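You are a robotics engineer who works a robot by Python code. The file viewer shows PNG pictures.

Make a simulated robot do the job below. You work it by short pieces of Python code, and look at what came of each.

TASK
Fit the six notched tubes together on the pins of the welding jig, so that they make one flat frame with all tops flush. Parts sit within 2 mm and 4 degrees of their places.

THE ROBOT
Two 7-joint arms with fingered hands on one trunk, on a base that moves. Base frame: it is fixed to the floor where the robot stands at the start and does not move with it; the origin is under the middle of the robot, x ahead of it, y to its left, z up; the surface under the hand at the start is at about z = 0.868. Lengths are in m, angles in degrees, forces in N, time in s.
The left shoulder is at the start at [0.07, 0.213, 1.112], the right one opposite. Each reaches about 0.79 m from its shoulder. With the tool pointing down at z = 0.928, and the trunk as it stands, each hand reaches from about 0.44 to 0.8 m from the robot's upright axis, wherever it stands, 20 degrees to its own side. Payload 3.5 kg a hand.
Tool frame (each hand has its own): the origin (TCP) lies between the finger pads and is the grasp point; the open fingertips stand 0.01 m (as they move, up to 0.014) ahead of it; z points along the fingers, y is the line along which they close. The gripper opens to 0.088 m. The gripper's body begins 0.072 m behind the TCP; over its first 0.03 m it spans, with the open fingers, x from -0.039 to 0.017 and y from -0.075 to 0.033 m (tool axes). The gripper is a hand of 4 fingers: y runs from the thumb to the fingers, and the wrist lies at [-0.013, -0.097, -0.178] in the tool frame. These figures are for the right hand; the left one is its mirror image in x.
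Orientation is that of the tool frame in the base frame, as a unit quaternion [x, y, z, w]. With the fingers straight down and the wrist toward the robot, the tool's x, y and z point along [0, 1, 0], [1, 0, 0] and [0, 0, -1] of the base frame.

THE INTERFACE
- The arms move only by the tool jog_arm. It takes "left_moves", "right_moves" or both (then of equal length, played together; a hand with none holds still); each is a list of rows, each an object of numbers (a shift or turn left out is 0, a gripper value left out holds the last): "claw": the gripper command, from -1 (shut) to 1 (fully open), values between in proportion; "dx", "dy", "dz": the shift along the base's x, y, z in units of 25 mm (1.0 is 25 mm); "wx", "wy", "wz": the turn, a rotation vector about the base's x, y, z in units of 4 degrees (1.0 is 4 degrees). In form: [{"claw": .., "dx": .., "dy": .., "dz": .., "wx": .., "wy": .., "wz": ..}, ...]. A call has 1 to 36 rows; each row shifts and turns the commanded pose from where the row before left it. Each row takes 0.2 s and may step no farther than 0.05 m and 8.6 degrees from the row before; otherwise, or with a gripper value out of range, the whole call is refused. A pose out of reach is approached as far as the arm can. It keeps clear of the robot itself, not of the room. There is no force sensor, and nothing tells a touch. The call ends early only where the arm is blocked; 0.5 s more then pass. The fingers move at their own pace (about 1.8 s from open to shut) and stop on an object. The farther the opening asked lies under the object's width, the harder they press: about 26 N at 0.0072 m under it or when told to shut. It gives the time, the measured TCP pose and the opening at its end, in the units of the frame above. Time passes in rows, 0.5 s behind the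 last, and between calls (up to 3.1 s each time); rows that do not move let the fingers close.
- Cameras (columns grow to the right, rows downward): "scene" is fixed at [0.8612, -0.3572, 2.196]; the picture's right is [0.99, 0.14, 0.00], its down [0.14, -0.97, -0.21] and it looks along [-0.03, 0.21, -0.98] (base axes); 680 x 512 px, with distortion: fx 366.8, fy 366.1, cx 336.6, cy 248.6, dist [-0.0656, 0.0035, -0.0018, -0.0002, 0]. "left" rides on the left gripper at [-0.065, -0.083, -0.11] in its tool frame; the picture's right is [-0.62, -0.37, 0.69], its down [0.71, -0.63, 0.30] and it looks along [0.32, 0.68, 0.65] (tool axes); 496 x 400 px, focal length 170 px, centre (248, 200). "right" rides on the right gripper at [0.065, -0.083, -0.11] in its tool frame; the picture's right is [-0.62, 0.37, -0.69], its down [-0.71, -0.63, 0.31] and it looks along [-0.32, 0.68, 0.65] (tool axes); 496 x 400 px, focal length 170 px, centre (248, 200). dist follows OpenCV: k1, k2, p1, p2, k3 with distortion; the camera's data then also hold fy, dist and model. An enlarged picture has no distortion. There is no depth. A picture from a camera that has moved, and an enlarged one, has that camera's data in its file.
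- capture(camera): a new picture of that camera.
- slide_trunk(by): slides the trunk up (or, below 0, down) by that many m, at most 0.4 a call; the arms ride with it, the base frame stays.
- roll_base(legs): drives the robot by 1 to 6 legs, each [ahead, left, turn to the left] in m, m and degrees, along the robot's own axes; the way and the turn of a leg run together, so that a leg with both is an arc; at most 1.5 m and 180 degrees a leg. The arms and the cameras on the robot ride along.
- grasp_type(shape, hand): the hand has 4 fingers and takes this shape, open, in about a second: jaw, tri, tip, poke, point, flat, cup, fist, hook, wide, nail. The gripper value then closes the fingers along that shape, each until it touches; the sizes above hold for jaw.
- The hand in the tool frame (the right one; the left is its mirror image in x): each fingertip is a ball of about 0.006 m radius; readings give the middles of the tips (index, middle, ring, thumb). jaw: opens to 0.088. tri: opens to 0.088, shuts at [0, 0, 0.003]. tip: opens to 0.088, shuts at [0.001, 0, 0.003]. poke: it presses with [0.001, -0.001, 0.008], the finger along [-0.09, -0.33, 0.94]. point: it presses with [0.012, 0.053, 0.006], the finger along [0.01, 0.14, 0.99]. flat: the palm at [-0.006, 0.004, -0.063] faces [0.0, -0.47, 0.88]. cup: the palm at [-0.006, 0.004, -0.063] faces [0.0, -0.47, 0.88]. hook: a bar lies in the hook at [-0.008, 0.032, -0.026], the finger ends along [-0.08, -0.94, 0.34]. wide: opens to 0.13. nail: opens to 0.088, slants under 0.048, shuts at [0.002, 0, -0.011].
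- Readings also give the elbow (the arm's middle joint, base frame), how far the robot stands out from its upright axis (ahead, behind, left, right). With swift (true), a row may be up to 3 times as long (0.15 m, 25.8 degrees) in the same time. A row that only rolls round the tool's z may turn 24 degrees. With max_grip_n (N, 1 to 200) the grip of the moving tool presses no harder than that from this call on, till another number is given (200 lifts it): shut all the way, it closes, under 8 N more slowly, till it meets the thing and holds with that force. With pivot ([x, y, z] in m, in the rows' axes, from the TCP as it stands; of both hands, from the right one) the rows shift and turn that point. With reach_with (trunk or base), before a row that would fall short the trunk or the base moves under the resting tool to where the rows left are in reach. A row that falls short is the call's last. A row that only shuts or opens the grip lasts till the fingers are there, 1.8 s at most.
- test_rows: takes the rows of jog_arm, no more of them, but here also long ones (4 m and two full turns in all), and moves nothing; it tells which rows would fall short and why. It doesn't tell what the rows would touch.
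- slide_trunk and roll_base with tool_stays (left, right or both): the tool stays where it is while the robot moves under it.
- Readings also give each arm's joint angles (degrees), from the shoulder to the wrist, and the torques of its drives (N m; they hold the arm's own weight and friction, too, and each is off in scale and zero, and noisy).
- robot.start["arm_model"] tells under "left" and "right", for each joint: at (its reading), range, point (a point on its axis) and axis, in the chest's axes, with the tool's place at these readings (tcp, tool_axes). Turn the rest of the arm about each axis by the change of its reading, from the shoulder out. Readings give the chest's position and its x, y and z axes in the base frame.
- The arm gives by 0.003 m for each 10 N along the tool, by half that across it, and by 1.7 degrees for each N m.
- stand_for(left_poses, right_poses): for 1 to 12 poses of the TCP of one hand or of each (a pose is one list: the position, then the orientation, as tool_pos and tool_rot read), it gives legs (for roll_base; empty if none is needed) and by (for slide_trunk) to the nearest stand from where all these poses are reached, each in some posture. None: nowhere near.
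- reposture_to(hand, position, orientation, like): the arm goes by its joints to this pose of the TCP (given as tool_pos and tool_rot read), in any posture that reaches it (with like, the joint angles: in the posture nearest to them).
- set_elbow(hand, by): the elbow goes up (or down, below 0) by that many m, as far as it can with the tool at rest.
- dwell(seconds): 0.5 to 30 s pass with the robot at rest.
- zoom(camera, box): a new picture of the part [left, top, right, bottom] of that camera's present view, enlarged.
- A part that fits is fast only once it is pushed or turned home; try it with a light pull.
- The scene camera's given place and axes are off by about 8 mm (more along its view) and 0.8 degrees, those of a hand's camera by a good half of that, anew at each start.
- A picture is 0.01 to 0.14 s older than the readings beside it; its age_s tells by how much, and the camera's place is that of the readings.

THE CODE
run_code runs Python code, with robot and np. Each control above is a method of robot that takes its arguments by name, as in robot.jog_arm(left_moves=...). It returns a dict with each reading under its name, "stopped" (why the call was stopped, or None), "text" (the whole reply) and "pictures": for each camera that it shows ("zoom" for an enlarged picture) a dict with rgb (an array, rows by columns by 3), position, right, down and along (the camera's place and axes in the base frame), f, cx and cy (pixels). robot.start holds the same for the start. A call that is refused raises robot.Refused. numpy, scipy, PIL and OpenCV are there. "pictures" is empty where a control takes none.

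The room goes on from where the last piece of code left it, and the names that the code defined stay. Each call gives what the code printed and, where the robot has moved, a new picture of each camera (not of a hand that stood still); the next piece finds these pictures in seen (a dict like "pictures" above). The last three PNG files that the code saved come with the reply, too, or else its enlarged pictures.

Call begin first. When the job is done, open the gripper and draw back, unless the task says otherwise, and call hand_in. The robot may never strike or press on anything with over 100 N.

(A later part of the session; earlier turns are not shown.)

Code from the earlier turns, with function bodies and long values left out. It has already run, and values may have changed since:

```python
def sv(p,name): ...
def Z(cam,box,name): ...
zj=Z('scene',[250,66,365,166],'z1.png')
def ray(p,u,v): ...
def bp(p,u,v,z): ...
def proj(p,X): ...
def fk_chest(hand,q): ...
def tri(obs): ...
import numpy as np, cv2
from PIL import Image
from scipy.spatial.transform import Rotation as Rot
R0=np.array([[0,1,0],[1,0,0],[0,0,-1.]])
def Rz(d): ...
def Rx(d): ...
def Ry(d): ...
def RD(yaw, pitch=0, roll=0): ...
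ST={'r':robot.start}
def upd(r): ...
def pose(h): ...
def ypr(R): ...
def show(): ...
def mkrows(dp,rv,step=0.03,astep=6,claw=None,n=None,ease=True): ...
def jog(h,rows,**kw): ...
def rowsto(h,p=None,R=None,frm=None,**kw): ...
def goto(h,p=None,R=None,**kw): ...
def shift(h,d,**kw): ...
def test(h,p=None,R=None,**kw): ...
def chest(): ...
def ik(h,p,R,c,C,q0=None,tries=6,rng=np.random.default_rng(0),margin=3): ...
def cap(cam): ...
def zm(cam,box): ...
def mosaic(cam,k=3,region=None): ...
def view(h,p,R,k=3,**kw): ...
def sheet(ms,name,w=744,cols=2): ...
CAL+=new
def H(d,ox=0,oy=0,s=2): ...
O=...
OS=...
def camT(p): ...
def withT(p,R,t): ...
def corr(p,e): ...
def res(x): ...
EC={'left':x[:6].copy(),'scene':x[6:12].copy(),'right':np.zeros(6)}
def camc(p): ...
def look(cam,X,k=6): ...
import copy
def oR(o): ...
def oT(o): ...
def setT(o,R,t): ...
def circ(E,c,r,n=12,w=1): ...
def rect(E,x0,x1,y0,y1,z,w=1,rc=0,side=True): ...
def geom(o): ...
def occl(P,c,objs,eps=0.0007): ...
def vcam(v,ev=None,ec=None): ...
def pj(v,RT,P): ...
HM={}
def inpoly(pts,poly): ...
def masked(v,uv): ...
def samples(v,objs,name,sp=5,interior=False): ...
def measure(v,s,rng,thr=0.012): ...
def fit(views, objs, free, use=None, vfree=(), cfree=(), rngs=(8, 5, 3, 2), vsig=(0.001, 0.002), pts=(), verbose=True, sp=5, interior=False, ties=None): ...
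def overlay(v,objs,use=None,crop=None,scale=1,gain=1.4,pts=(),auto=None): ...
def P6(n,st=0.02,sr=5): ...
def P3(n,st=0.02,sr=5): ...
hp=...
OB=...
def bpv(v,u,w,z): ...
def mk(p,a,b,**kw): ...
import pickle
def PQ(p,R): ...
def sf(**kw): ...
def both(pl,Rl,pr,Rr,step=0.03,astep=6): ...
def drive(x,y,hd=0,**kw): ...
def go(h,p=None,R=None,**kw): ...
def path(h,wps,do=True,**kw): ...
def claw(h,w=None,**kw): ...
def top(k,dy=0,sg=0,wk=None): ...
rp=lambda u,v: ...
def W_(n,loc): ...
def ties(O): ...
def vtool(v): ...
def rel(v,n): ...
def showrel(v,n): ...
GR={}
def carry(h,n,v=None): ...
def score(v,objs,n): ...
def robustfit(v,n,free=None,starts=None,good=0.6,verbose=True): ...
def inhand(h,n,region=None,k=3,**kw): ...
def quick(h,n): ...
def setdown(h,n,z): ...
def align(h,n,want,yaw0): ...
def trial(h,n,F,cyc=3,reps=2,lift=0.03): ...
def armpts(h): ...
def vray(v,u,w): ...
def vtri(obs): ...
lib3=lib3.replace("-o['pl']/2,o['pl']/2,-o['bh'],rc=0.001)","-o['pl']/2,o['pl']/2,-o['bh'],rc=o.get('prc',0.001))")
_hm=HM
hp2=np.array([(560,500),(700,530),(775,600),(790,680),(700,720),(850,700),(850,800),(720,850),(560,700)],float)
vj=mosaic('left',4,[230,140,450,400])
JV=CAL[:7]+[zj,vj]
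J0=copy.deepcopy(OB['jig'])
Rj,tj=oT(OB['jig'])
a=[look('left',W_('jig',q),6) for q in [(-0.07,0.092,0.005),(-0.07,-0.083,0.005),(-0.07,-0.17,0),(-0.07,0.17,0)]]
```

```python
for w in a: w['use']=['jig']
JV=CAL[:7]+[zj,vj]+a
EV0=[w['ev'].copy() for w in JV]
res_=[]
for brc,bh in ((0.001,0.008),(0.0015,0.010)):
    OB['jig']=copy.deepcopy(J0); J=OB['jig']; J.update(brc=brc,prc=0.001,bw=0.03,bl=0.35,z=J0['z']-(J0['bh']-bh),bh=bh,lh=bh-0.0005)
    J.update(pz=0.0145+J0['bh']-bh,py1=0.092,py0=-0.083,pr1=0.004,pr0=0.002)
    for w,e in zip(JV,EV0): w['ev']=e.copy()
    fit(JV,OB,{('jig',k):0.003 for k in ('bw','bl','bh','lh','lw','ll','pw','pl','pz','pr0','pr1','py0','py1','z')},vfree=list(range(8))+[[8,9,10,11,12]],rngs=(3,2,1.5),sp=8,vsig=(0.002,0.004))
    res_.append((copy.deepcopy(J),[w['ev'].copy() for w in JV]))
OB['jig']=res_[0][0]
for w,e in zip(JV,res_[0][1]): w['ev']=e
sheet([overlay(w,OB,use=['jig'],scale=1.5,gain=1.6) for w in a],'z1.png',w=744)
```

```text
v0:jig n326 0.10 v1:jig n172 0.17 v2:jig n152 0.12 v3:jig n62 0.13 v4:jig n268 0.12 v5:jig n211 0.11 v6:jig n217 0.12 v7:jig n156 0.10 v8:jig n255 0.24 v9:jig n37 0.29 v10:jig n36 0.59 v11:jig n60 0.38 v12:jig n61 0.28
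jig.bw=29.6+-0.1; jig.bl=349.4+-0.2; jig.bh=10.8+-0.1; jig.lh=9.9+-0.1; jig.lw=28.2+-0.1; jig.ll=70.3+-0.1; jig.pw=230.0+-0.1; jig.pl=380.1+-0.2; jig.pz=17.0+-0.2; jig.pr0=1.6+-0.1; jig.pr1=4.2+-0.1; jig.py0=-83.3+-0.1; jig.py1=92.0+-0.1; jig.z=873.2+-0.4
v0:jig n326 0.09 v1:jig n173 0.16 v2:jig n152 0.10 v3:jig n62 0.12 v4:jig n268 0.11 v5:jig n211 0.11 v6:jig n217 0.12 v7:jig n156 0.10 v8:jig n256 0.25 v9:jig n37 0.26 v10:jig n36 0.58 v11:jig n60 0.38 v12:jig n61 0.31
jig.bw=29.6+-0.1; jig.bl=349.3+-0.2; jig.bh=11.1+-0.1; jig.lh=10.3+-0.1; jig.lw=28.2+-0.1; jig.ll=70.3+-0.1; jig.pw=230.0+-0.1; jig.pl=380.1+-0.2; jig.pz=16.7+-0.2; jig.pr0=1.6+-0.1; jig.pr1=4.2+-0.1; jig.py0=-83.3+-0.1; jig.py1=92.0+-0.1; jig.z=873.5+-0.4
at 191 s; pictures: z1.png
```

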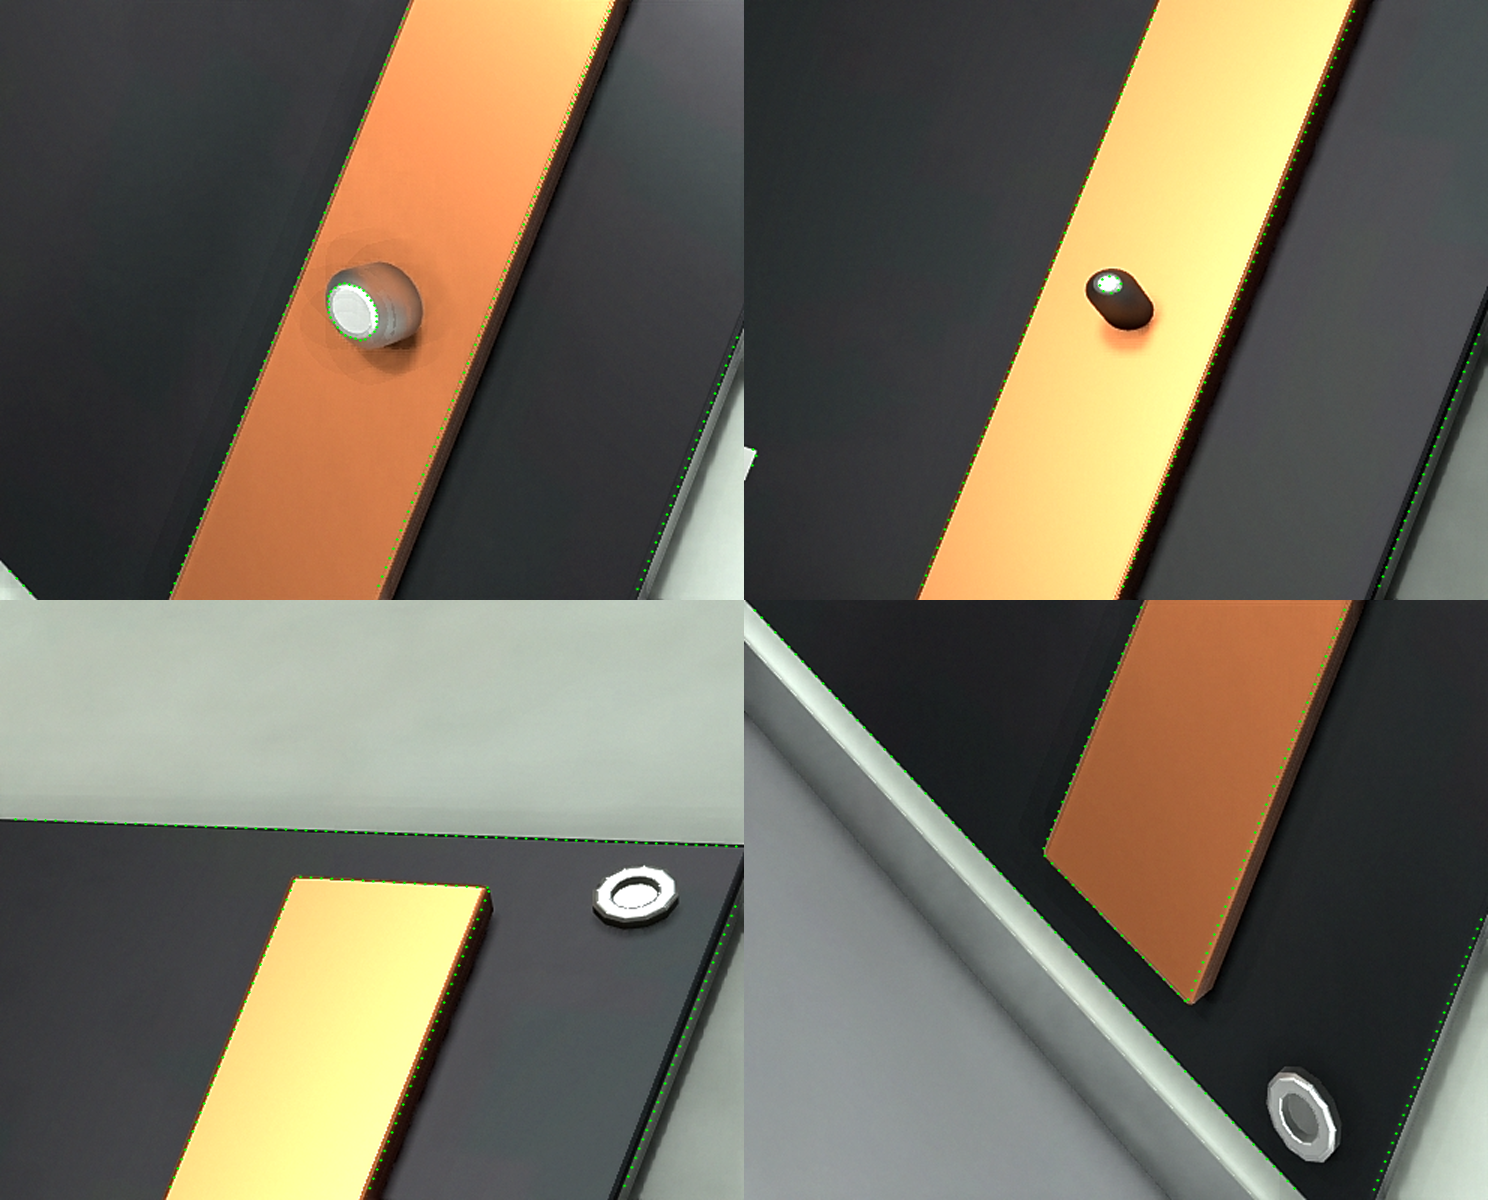

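```python
OB['jig'].update(py0=-0.083,py1=0.092)
pickle.dump(dict(OB=OB,EC=EC),open('state1.pkl','wb'))
claw('left',0.056)
yw=OB['r2']['yaw']-90; g=W_('r2',[-0.003,0,0])
path('left',[([0.58,0.30,1.02],RD(-60)),([g[0],g[1]+0.01,0.95],RD(yw)),([g[0],g[1],0.905],RD(yw))]); show()
def locate(h,n,others=(),k=3,region=None):
    v=mosaic(h,k,region or ([160,0,496,400] if h=='left' else [0,0,336,400])); v['use']=[n]
    z0=OB[n]['z']; robustfit(v,n); GR[n]=showrel(v,n); return v
v=locate('left','r2')
Image.fromarray(overlay(v,OB,use=['r2'])).save('m.png')
```

```text
left width 0.0534 [[-0.0055, 0.0326, 0.0032], [0.0092, 0.0334, 0.0034], [0.023, 0.0344, -0.0002], [0.0, -0.0339, 0.0021]]
left [0.5771 0.1362 0.9039] ypr [-85.07  -0.23  -0.01] w 0.0534 q [121. -17.  24.  71. -23. -28. -46.] elb [0.39 0.4  1.24]
right [ 0.4989 -0.0239  1.0978] ypr [29.74 -0.06 -0.1 ] w 0.0551 q [170.  -1. -43. 115. -51. -30. -33.] elb [0.21 0.05 1.4 ]
base [0.0722, 0.276, -0.1] chest [0.0707, 0.2784, 1.113] trunk [-0.676, 0.164] t 196.0 stopped None
r2 score 0.90 pos [578.  136.6 865.5] ypr [ 5.08 -0.08 -0.07]
r2 in tool mm [ 0.1  0.9 38.8] ZYX [90.1  -0.02  0.09]
at 196 s; pictures: scene, left, m.png
```

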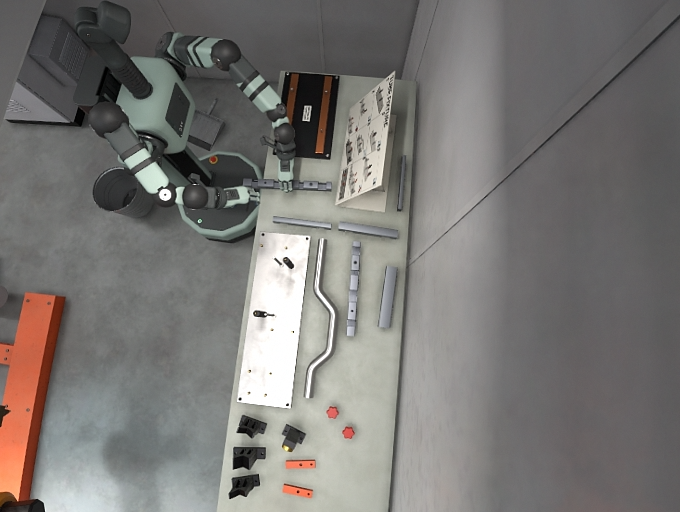

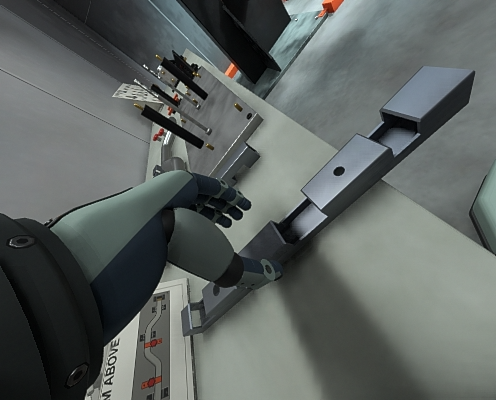

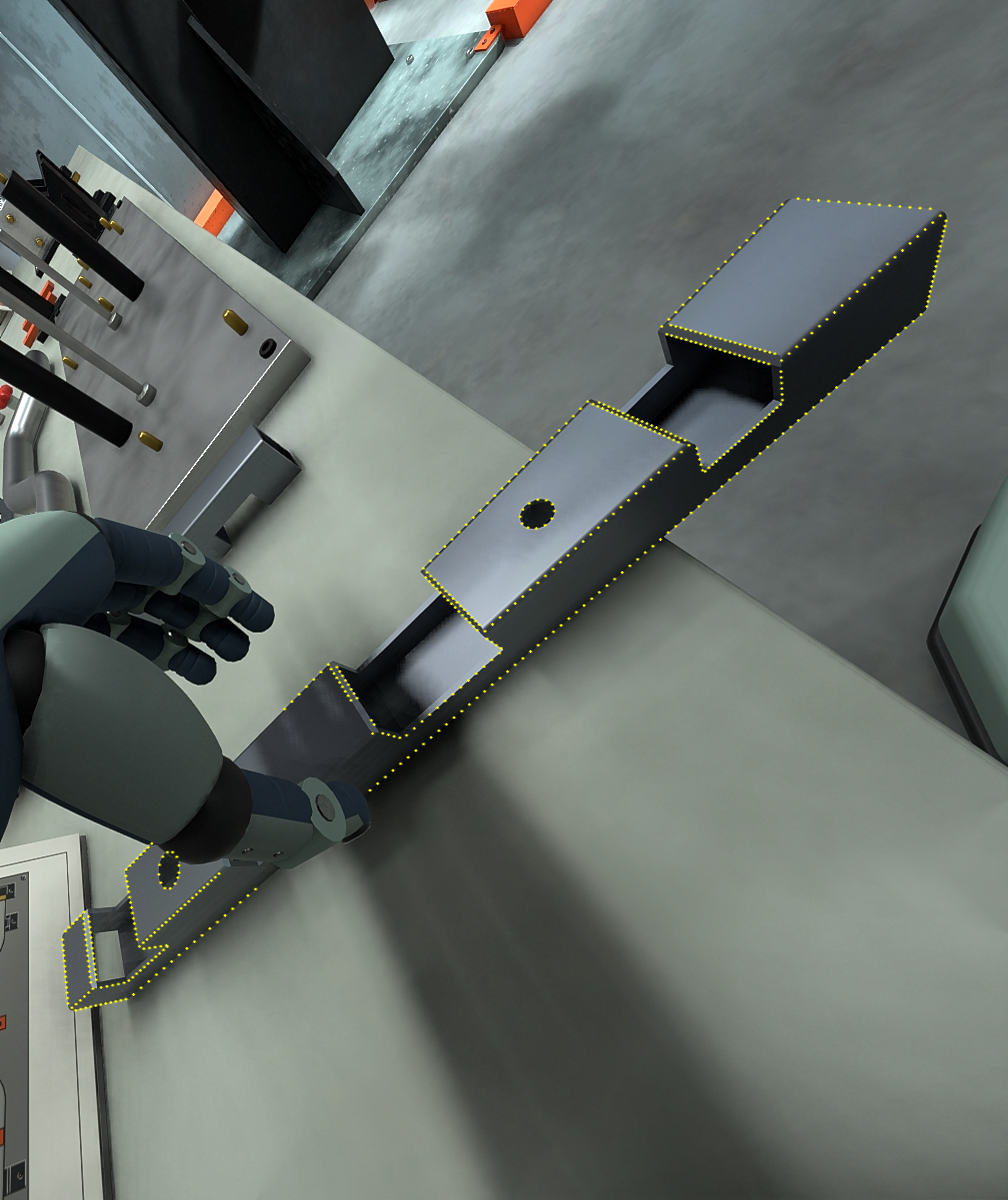

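```python
v=align('left','r2',[0.0035,-0.0015,0.004],91.5)
v=align('left','r2',[0.0035,-0.0015,-0.002],91.5)
v=trial('left','r2',18,reps=0,lift=0.03) if False else None
claw('left',max_grip_n=18); upd(robot.dwell(seconds=0.5)); v=quick('left','r2')
shift('left',[0,0,0.015],step=0.003); v=quick('left','r2')
shift('left',[0,0,0.015],step=0.003); v=quick('left','r2'); print(ST['r']['left_fingertips'])
Rj,tj=oT(OB['jig']); T=W_('jig',[0.07,0,0.06]); print(T)
path('left',[([0.58,0.16,0.925],RD(yw)),([0.58,0.2,0.93],RD(-40)),([0.6,0.3,0.935],RD(0)),(T,RD(0)),(T-[0,0,0.05],RD(0))],do=False)
sv(v,'m.png')
```

```text
score 0.87 t 198.3 w 0.0534 r2 in tool mm [ 4.3 -0.9  4. ] ZYX [91.62  0.3  -0.25]
score 0.87 t 199.1 w 0.0534 r2 in tool mm [ 3.1 -1.4 -2.2] ZYX [91.61  0.32 -0.3 ]
left width 0.024 [[-0.0054, 0.0163, 0.0028], [0.0083, 0.0157, 0.0029], [0.024, 0.0149, 0.0012], [-0.0005, -0.0222, 0.0021]]
score 0.87 t 201.3 w 0.0205 r2 in tool mm [ 3.1 -2.2 -2.2] ZYX [92.16  0.3  -0.2 ]
score 0.85 t 203.1 w 0.0201 r2 in tool mm [ 2.8 -2.2 -1.7] ZYX [93.02 -1.77 -0.04]
score 0.83 t 204.7 w 0.0202 r2 in tool mm [ 3.1 -2.  -1.6] ZYX [91.78 -1.46  0.08]
[[-0.0059, 0.016, 0.0039], [0.0083, 0.0157, 0.0029], [0.0229, 0.015, 0.001], [0.0006, -0.0212, 0.0027]]
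[0.6733 0.4568 0.9332]
28 every row is in reach
left fingertips at the last pose, as now bent (base frame): [[0.689, 0.451, 0.88], [0.689, 0.466, 0.881], [0.689, 0.48, 0.883], [0.652, 0.457, 0.882]]
at 205 s; pictures: scene, left, m.png
```

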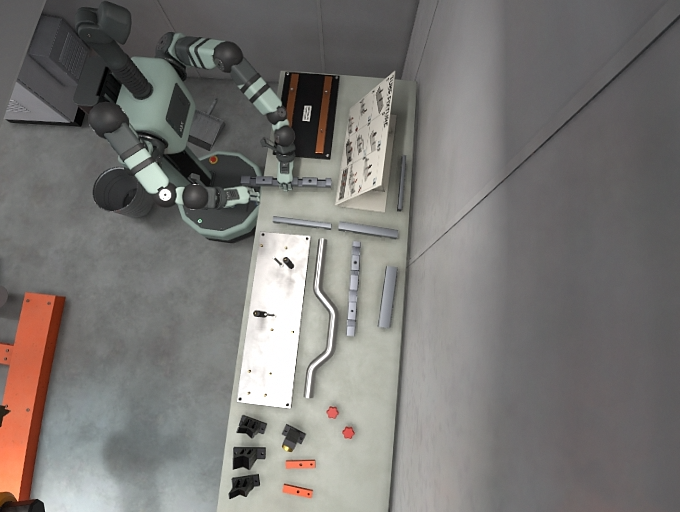

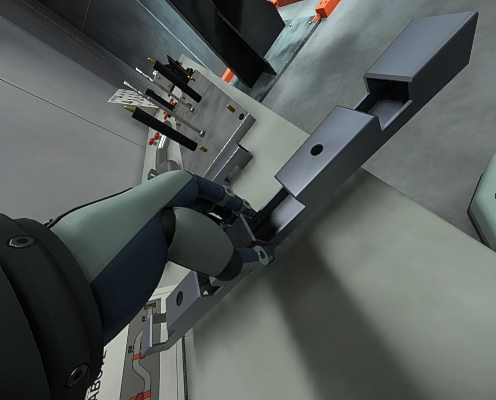

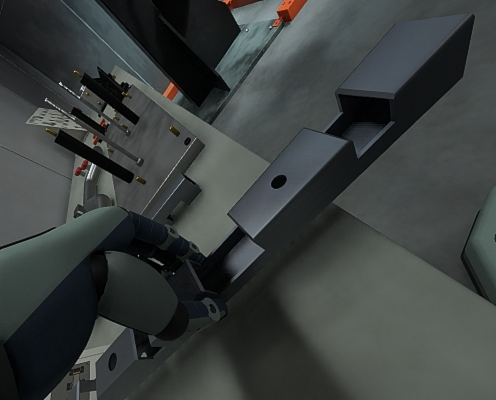

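```python
go('left',[0.58,0.16,0.935],None,step=0.008)
go('left',[0.585,0.22,0.935],RD(-40),astep=3,step=0.008); v=quick('left','r2')
go('left',[0.61,0.32,0.935],RD(0),astep=3,step=0.008); v=quick('left','r2')
go('left',[0.675,0.454,0.93],RD(0,0,-2),astep=3,step=0.01); show()
def meas(h,n,refs,k=3,region=None,extra=(),rngs=(10,6,3,2)):
    v=mosaic(h,k,region or ([160,0,496,400] if h=='left' else [0,0,336,400]))
    carry(h,n,v); v['use']=[n]; sc=robustfit(v,n,verbose=False); GR[n]=rel(v,n)
    v['use']=list(refs)
    fit([v],OB,{},vfree=[0],rngs=rngs,vsig=(0.003,0.006),verbose=False); carry(h,n,v)
    v['use']=list(refs)+[n]
    print('scores',n,'%.2f'%sc,[(r_,round(score(v,OB,r_),2)) for r_ in refs],'ev',(v['ev']*1e3).round(1)); showrel(v,n)
    return v
def err(n,TG):
    R,t=oT(OB[n]); Rt,tt=TG; Rj=oT(OB['jig'])[0]
    e=Rj.T@(t-tt); a=Rot.from_matrix(Rt.T@R).as_euler('ZYX',degrees=True)
    print(n,'err in jig axes mm',(e*1e3).round(2),'yaw,pitch,roll',a.round(2)); return e,a
def railT(sx):
    Rj,tj=oT(OB['jig']); return Rj@Rz(90),W_('jig',[sx*0.07,0,0.015])
v=meas('left','r2',['jig']); err('r2',railT(1))
Image.fromarray(overlay(v,OB)).save('m.png')
```

```text
score 0.88 t 210.5 w 0.0201 r2 in tool mm [ 2.6 -2.  -1.5] ZYX [92.09 -2.2   0.  ]
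score 0.85 t 214.0 w 0.0194 r2 in tool mm [ 3.  -2.2 -1.4] ZYX [93.44 -2.23  0.19]
left [0.6749 0.4547 0.9308] ypr [ 0.32  0.17 -2.43] w 0.0189 q [137.   6.  11.  96.  10.  -4.  -3.] elb [0.36 0.51 1.31]
right [ 0.4991 -0.0227  1.0985] ypr [29.74 -0.02 -0.26] w 0.0551 q [170.  -1. -43. 115. -51. -31. -33.] elb [0.21 0.05 1.4 ]
base [0.0722, 0.276, -0.1] chest [0.0721, 0.2797, 1.1112] trunk [-0.676, 0.164] t 218.6 stopped None
scores r2 0.87 [('jig', 0.83)] ev [-0.7 -0.6  0.3 -1.5  3.4  0.3]
r2 in tool mm [ 3.4 -2.3 -1.2] ZYX [92.78 -1.71  0.15]
r2 err in jig axes mm [-0.2   1.64 43.97] yaw,pitch,roll [0.77 0.65 0.5 ]
at 219 s; pictures: scene, left, m.png
```

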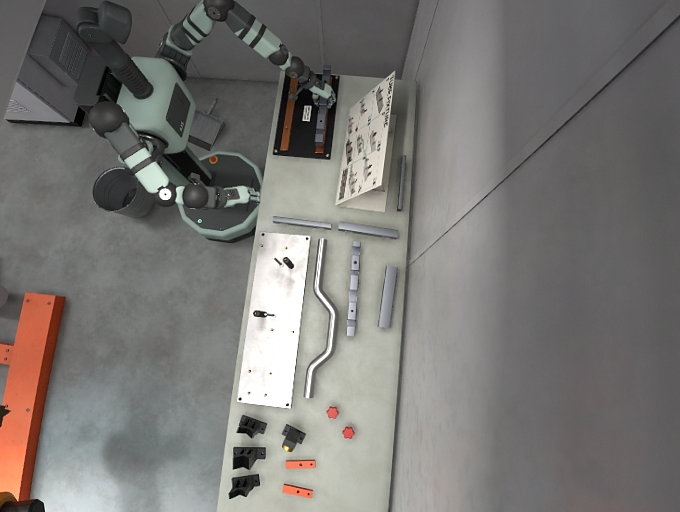

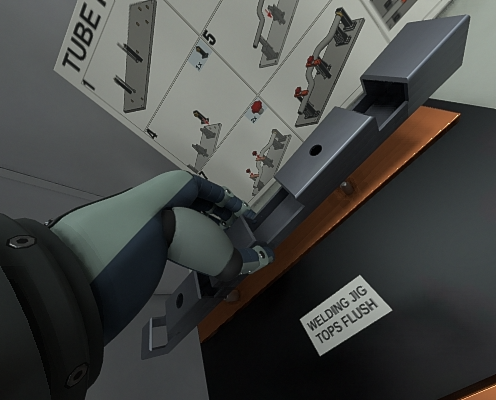

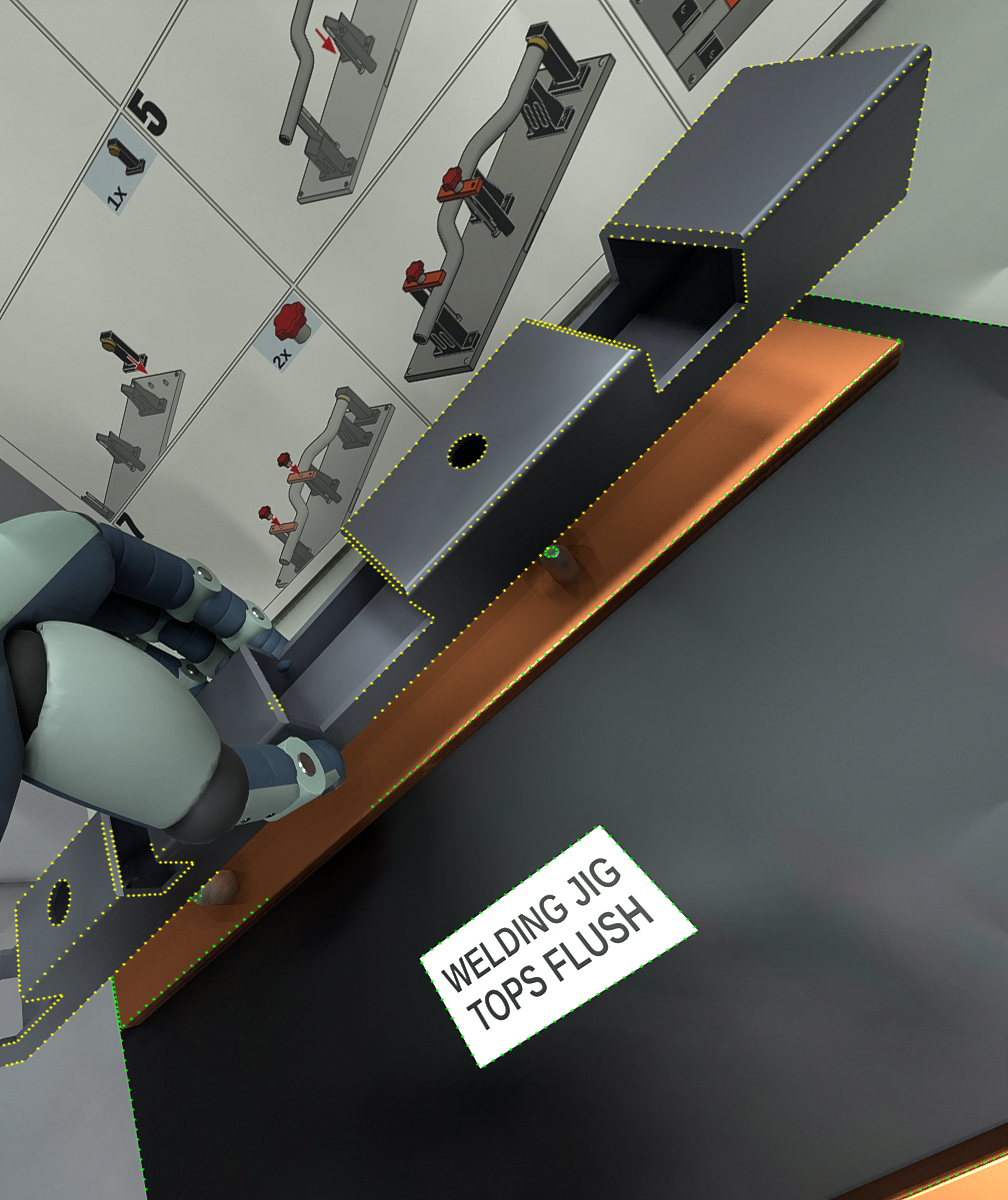

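```python
def correct(h,n,v,TG,dz,step=0.005,astep=1.5,roll=True):
    R,t=oT(OB[n]); Rt,tt=TG; p,Q=vtool(v); D=Rt@R.T
    if not roll:
        rv=Rot.from_matrix(D).as_rotvec(); rv-=Rt[:,0]*(rv@Rt[:,0]); D=Rot.from_rotvec(rv).as_matrix()
    pn=tt+np.array([0,0,dz])+D@(p-t); print('move mm',((pn-p)*1e3).round(2),'deg',np.degrees(Rot.from_matrix(D).as_rotvec()).round(2))
    return jog(h,mkrows(pn-p,Rot.from_matrix(D).as_rotvec(),step=step,astep=astep))
correct('left','r2',v,railT(1),0.023)
v=meas('left','r2',['jig']); err('r2',railT(1))
Image.fromarray(overlay(v,OB)).save('m.png')
```

```text
move mm [  0.22  -1.65 -20.99] deg [ 0.67 -0.47 -0.77]
scores r2 0.87 [('jig', 0.84)] ev [-1.  -0.7  0.9 -0.7  2.  -0. ]
r2 in tool mm [ 3.4 -2.3 -1.2] ZYX [92.84 -1.96  0.13]
r2 err in jig axes mm [-0.38  0.33 23.19] yaw,pitch,roll [ 0.31 -0.23  0.17]
at 220 s; pictures: scene, left, m.png
```

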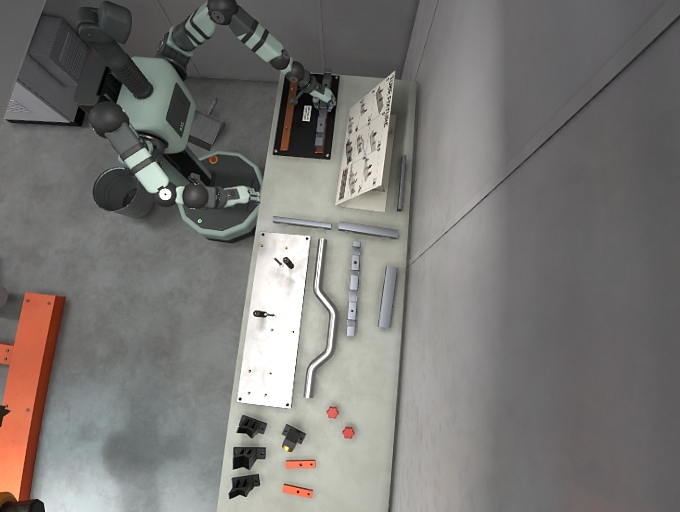

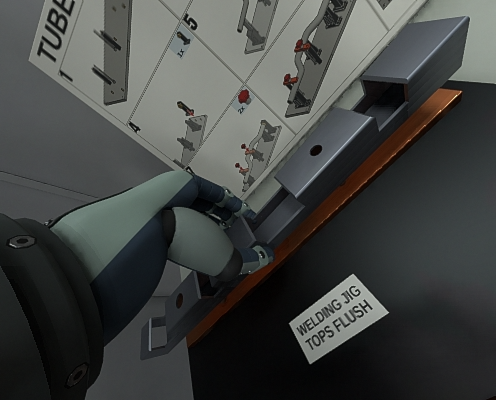

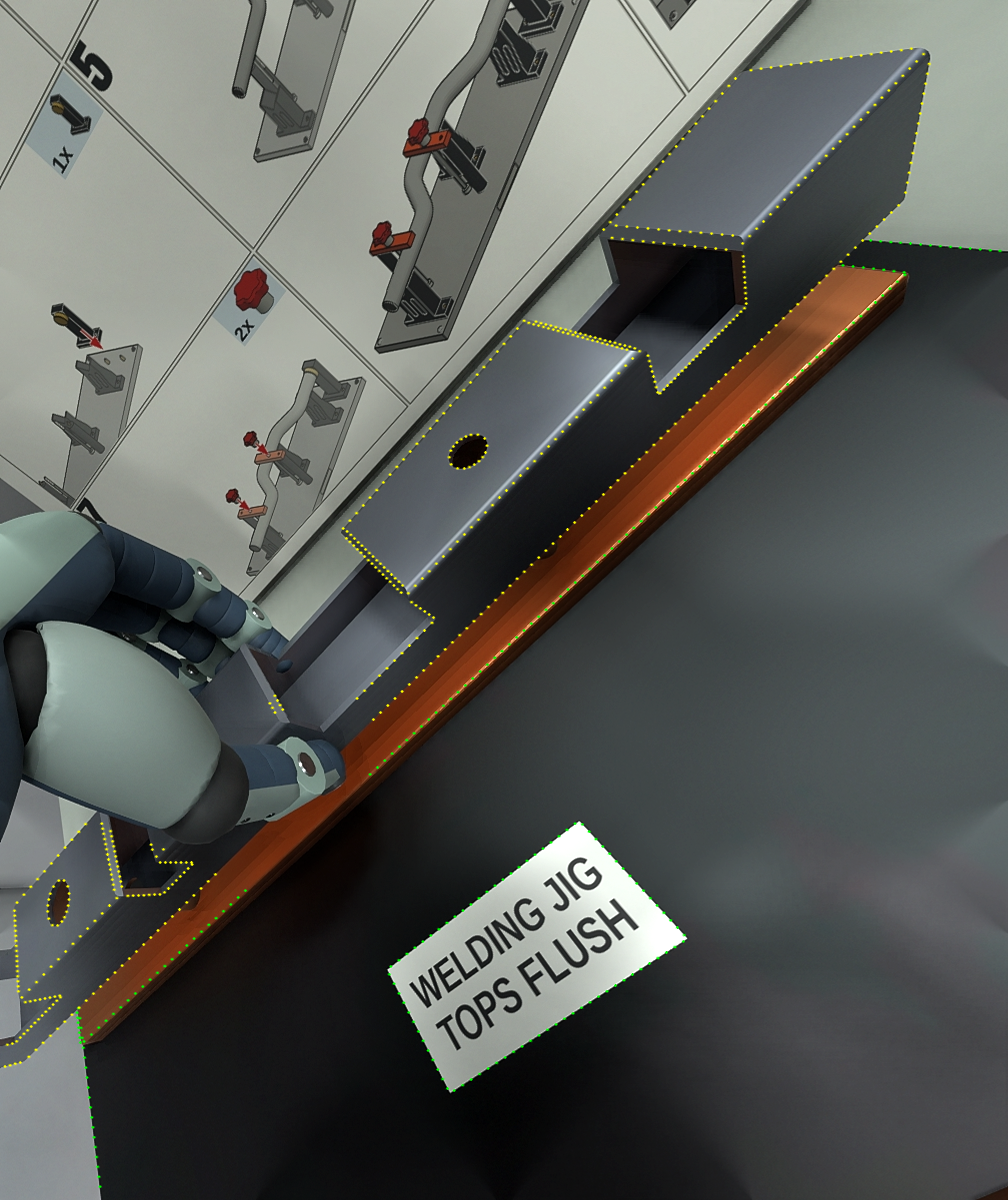

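```python
correct('left','r2',v,railT(1),0.010,step=0.002)
v=meas('left','r2',['jig']); e,a_=err('r2',railT(1))
if abs(e[2]-0.010)<0.0015 and abs(a_[1])<1:
    shift('left',[0,0,-0.0095],step=0.002)
    v=meas('left','r2',['jig']); e,a_=err('r2',railT(1))
Image.fromarray(overlay(v,OB)).save('m.png')
```

```text
move mm [  0.38  -0.33 -13.17] deg [-0.23 -0.18 -0.31]
scores r2 0.89 [('jig', 0.82)] ev [-1.2 -1.1  0.1 -3.8  4.3  2.4]
r2 in tool mm [ 3.4 -2.3 -1.2] ZYX [92.85 -1.73  0.26]
r2 err in jig axes mm [ 0.53  0.28 10.28] yaw,pitch,roll [-0.04 -0.02  0.18]
scores r2 0.87 [('jig', 0.8)] ev [-0.2 -0.7  0.3 -2.3  1.1  0.3]
r2 in tool mm [ 3.  -2.4 -1.3] ZYX [92.66 -1.77  0.06]
r2 err in jig axes mm [0.13 0.35 0.18] yaw,pitch,roll [-0.13 -0.08 -0.1 ]
at 224 s; pictures: scene, left, m.png
```

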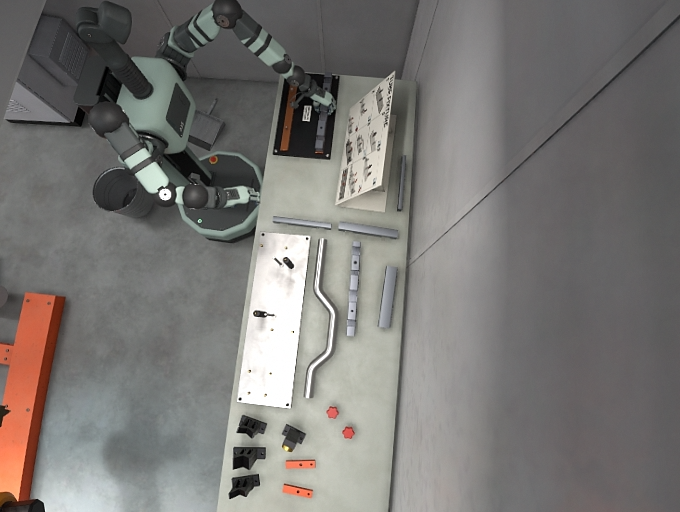

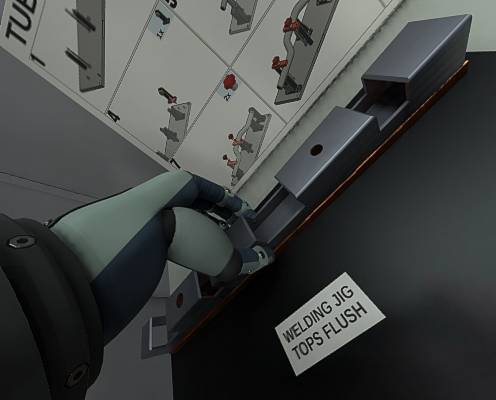

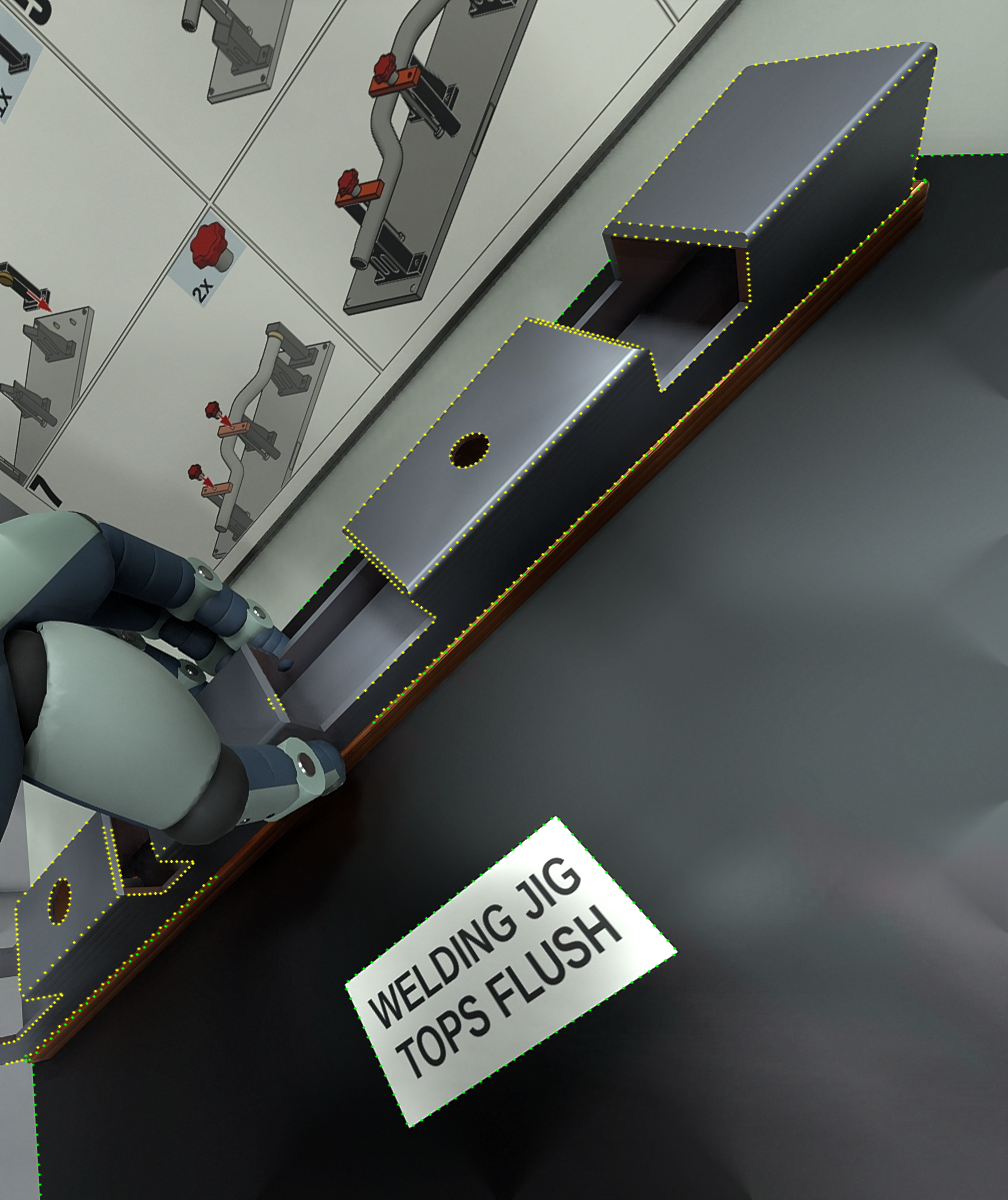

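```python
shift('left',[0,0,-0.001]); claw('left',0.056)
shift('left',[0,0,0.06],step=0.012)
go('left',[0.60,0.46,1.0],RD(0))
v=mosaic('left',3,[160,0,496,400]); v['use']=['jig']; fit([v],OB,{},vfree=[0],rngs=(10,6,3,2),vsig=(0.003,0.006))
v['use']=['jig','r2']; fit([v],OB,P6('r2',0.003,2),vfree=[0],rngs=(5,3,2),vsig=(0.003,0.006)); err('r2',railT(1))
Image.fromarray(overlay(v,OB)).save('m.png')
go('left',[0.58,0.47,1.11],RD(0)); go('right',[0.55,0.0,1.12],RD(10))
drive(0.15,-0.1); drive(0.285,-0.42); show()
```

```text
left width 0.0587 [[-0.0051, 0.0338, 0.0041], [0.0087, 0.0343, 0.0042], [0.0236, 0.0335, 0.0003], [-0.0001, -0.0348, 0.0028]]
v0:jig n326 0.29

v0:jig n326 0.28 v0:r2 n250 0.11
r2.x=673.8+-0.2; r2.y=457.4+-0.1; r2.z=887.4+-0.3; r2.yaw=92.23+-0.09; r2.pit=0.06+-0.12; r2.rol=-0.40+-0.41
r2 err in jig axes mm [ 0.51  0.6  -0.75] yaw,pitch,roll [ 0.05  0.06 -0.4 ]
base [0.1412, -0.0897, 0.0] None
base [0.2933, -0.4242, 0.2] None
left [ 0.8089 -0.2314  1.1089] ypr [ 0.16  0.16 -0.16] w 0.0591 q [170.  10.  13. 109.  18. -24.  -6.] elb [ 0.44 -0.17  1.4 ]
right [ 0.7777 -0.7045  1.1222] ypr [10.39  0.07  0.09] w 0.0551 q [165. -13. -42. 109. -50. -24.  -5.] elb [ 0.46 -0.59  1.39]
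base [0.2933, -0.4242, 0.2] chest [0.2967, -0.4259, 1.1116] trunk [-0.676, 0.164] t 237.6 stopped None
at 238 s; pictures: scene, right, left, m.png
```

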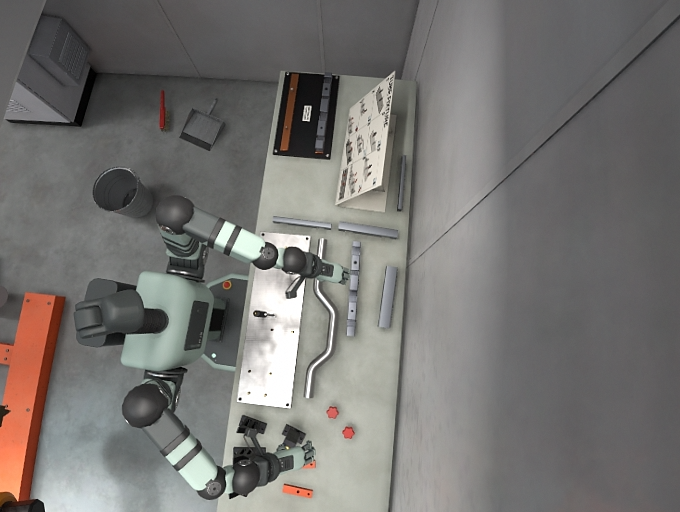

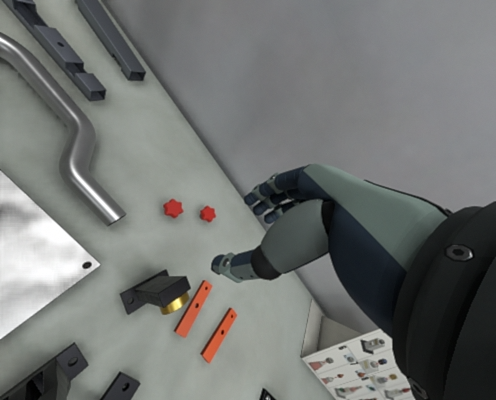

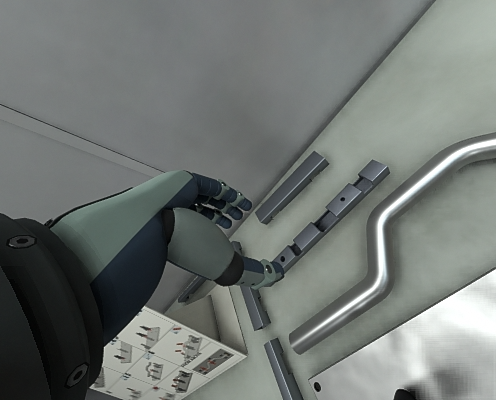

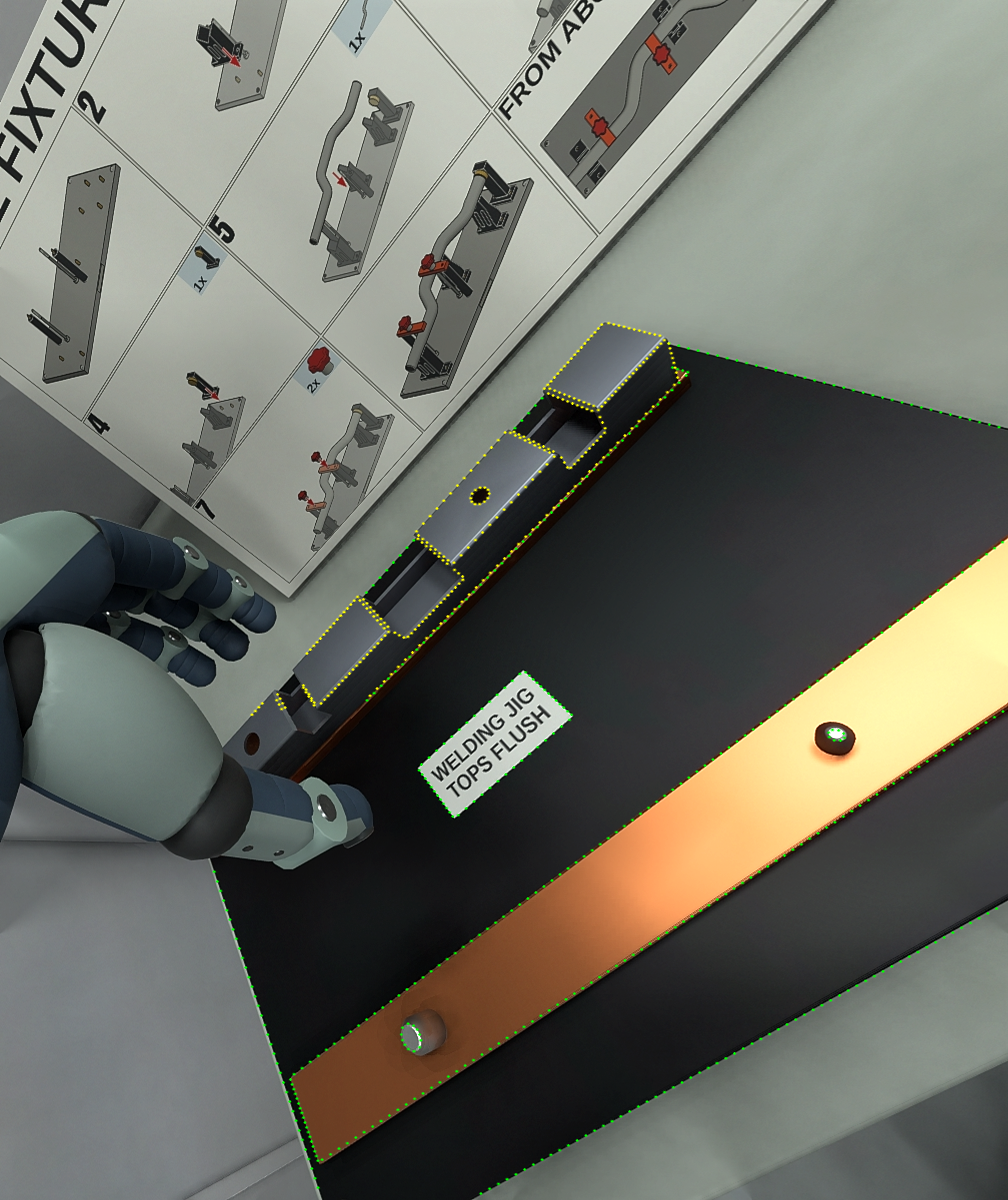

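```python
OB['r1'].update(x=0.8818,y=-0.224,z=0.8655,yaw=93.65,pit=0,rol=0)
yw=OB['r1']['yaw']-91.5; g=W_('r1',[-0.0035,0,0])
path('left',[([g[0],g[1],1.0],RD(yw)),([g[0],g[1],0.905],RD(yw))],step=0.02); show()
v=locate('left','r1')
v=align('left','r1',[0.0035,-0.0015,0.004],91.5)
v=align('left','r1',[0.0038,-0.0015,-0.002],91.5)
claw('left',max_grip_n=17); upd(robot.dwell(seconds=0.5)); v=quick('left','r1')
shift('left',[0,0,0.015],step=0.003); v=quick('left','r1')
shift('left',[0,0,0.015],step=0.003); v=quick('left','r1'); print(ST['r']['left_fingertips'])
sv(v,'m.png')
```

```text
left [ 0.882  -0.2269  0.9041] ypr [ 2.27 -0.32 -0.01] w 0.0591 q [136.   7.  11. 101.  13.   3.  -4.] elb [ 0.59 -0.18  1.3 ]
right [ 0.7773 -0.7033  1.1213] ypr [10.39  0.    0.  ] w 0.0551 q [165. -13. -42. 109. -50. -24.  -5.] elb [ 0.46 -0.59  1.39]
base [0.2933, -0.4242, 0.3] chest [0.2975, -0.4253, 1.1116] trunk [-0.676, 0.164] t 240.7 stopped None
r1 score 0.91 pos [ 881.1 -223.7  864.9] ypr [93.65  0.06  0.08]
r1 in tool mm [ 3.5 -0.2 39.3] ZYX [91.42  0.05  0.31]
score 0.85 t 242.9 w 0.0591 r1 in tool mm [ 4.  -1.7  4.3] ZYX [91.43  0.1   0.15]
score 0.86 t 243.7 w 0.0591 r1 in tool mm [ 4.3 -1.6 -2.2] ZYX [91.42  0.1   0.12]
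left width 0.0257 [[-0.0052, 0.0164, 0.0038], [0.0086, 0.0166, 0.0038], [0.0228, 0.015, 0.0], [0.0, -0.0226, 0.0024]]
score 0.87 t 246.1 w 0.0236 r1 in tool mm [ 4.6 -2.3 -2.4] ZYX [91.85  0.08  0.16]
score 0.86 t 247.8 w 0.0225 r1 in tool mm [ 4.3 -2.5 -1.9] ZYX [92.89 -0.78 -0.36]
score 0.85 t 249.3 w 0.0222 r1 in tool mm [ 4.3 -2.4 -1.9] ZYX [92.89 -0.72 -0.43]
[[-0.0057, 0.0159, 0.0021], [0.0102, 0.0159, 0.003], [0.0229, 0.0139, -0.0004], [0.0003, -0.0211, 0.003]]
at 249 s; pictures: scene, left, m.png
```

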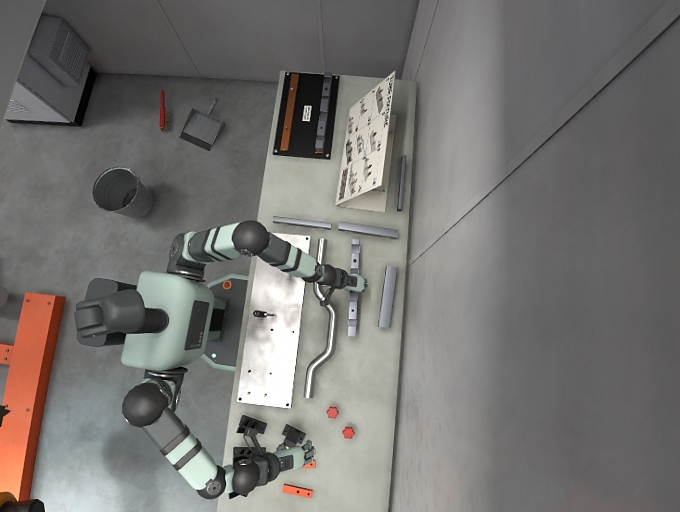

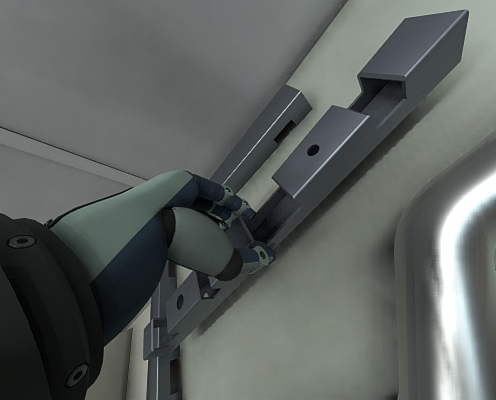

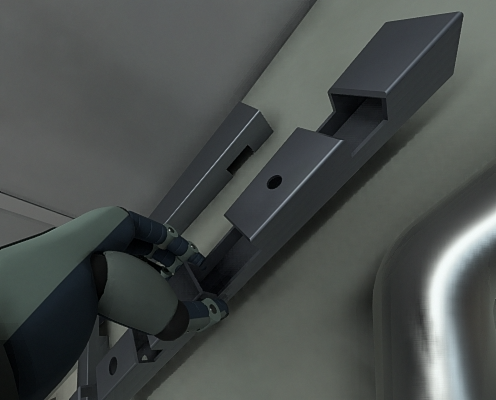

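```python
def chk(h,n):
    v=quick(h,n); a=Rot.from_matrix(R0@GR[n][0]).as_euler('ZYX',degrees=True)
    if v['score']<0.5 or abs(a[1])>6 or GR[n][1][2]>0.002 or ST['r'][h+'_gripper_width']<0.002: sv(v,'m.png'); raise RuntimeError('hold changed')
    return v
go('left',[0.875,-0.226,0.935],None,step=0.006); chk('left','r1')
go('left',[0.83,-0.22,0.975],RD(0),step=0.008); chk('left','r1')
drive(0.22,-0.38); chk('left','r1')
drive(0.21,0.0); chk('left','r1')
drive(0.01,0.25); v=chk('left','r1'); show()
sv(v,'m.png')
```

```text
score 0.80 t 251.4 w 0.0222 r1 in tool mm [ 4.3 -2.4 -1.8] ZYX [92.93 -0.77 -0.61]
score 0.85 t 253.7 w 0.0217 r1 in tool mm [ 5.  -1.9 -1.6] ZYX [92.13 -0.55  0.09]
base [0.2195, -0.3824, 0.2] None
score 0.84 t 255.3 w 0.0217 r1 in tool mm [ 4.9 -1.9 -1.6] ZYX [92.28 -0.57  0.05]
base [0.2144, -0.0044, -0.2] None
score 0.85 t 258.0 w 0.0203 r1 in tool mm [ 4.5 -2.2 -1.3] ZYX [93.32 -0.15  0.16]
base [0.0046, 0.2468, 0.2] None
score 0.88 t 260.6 w 0.0207 r1 in tool mm [ 4.8 -2.2 -1.3] ZYX [93.08  0.16  0.28]
left [0.5409 0.4547 0.9754] ypr [-0.16 -0.   -0.16] w 0.0207 q [153.  10.   9. 114.  13.  -2.  -6.] elb [0.23 0.51 1.36]
right [ 0.4883 -0.0276  1.1218] ypr [10.23 -0.07 -0.09] w 0.0551 q [165. -13. -42. 109. -50. -24.  -6.] elb [0.17 0.09 1.39]
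base [0.0046, 0.2468, 0.2] chest [0.0092, 0.2498, 1.1127] trunk [-0.676, 0.164] t 260.6 stopped None
at 261 s; pictures: scene, right, left, m.png
```

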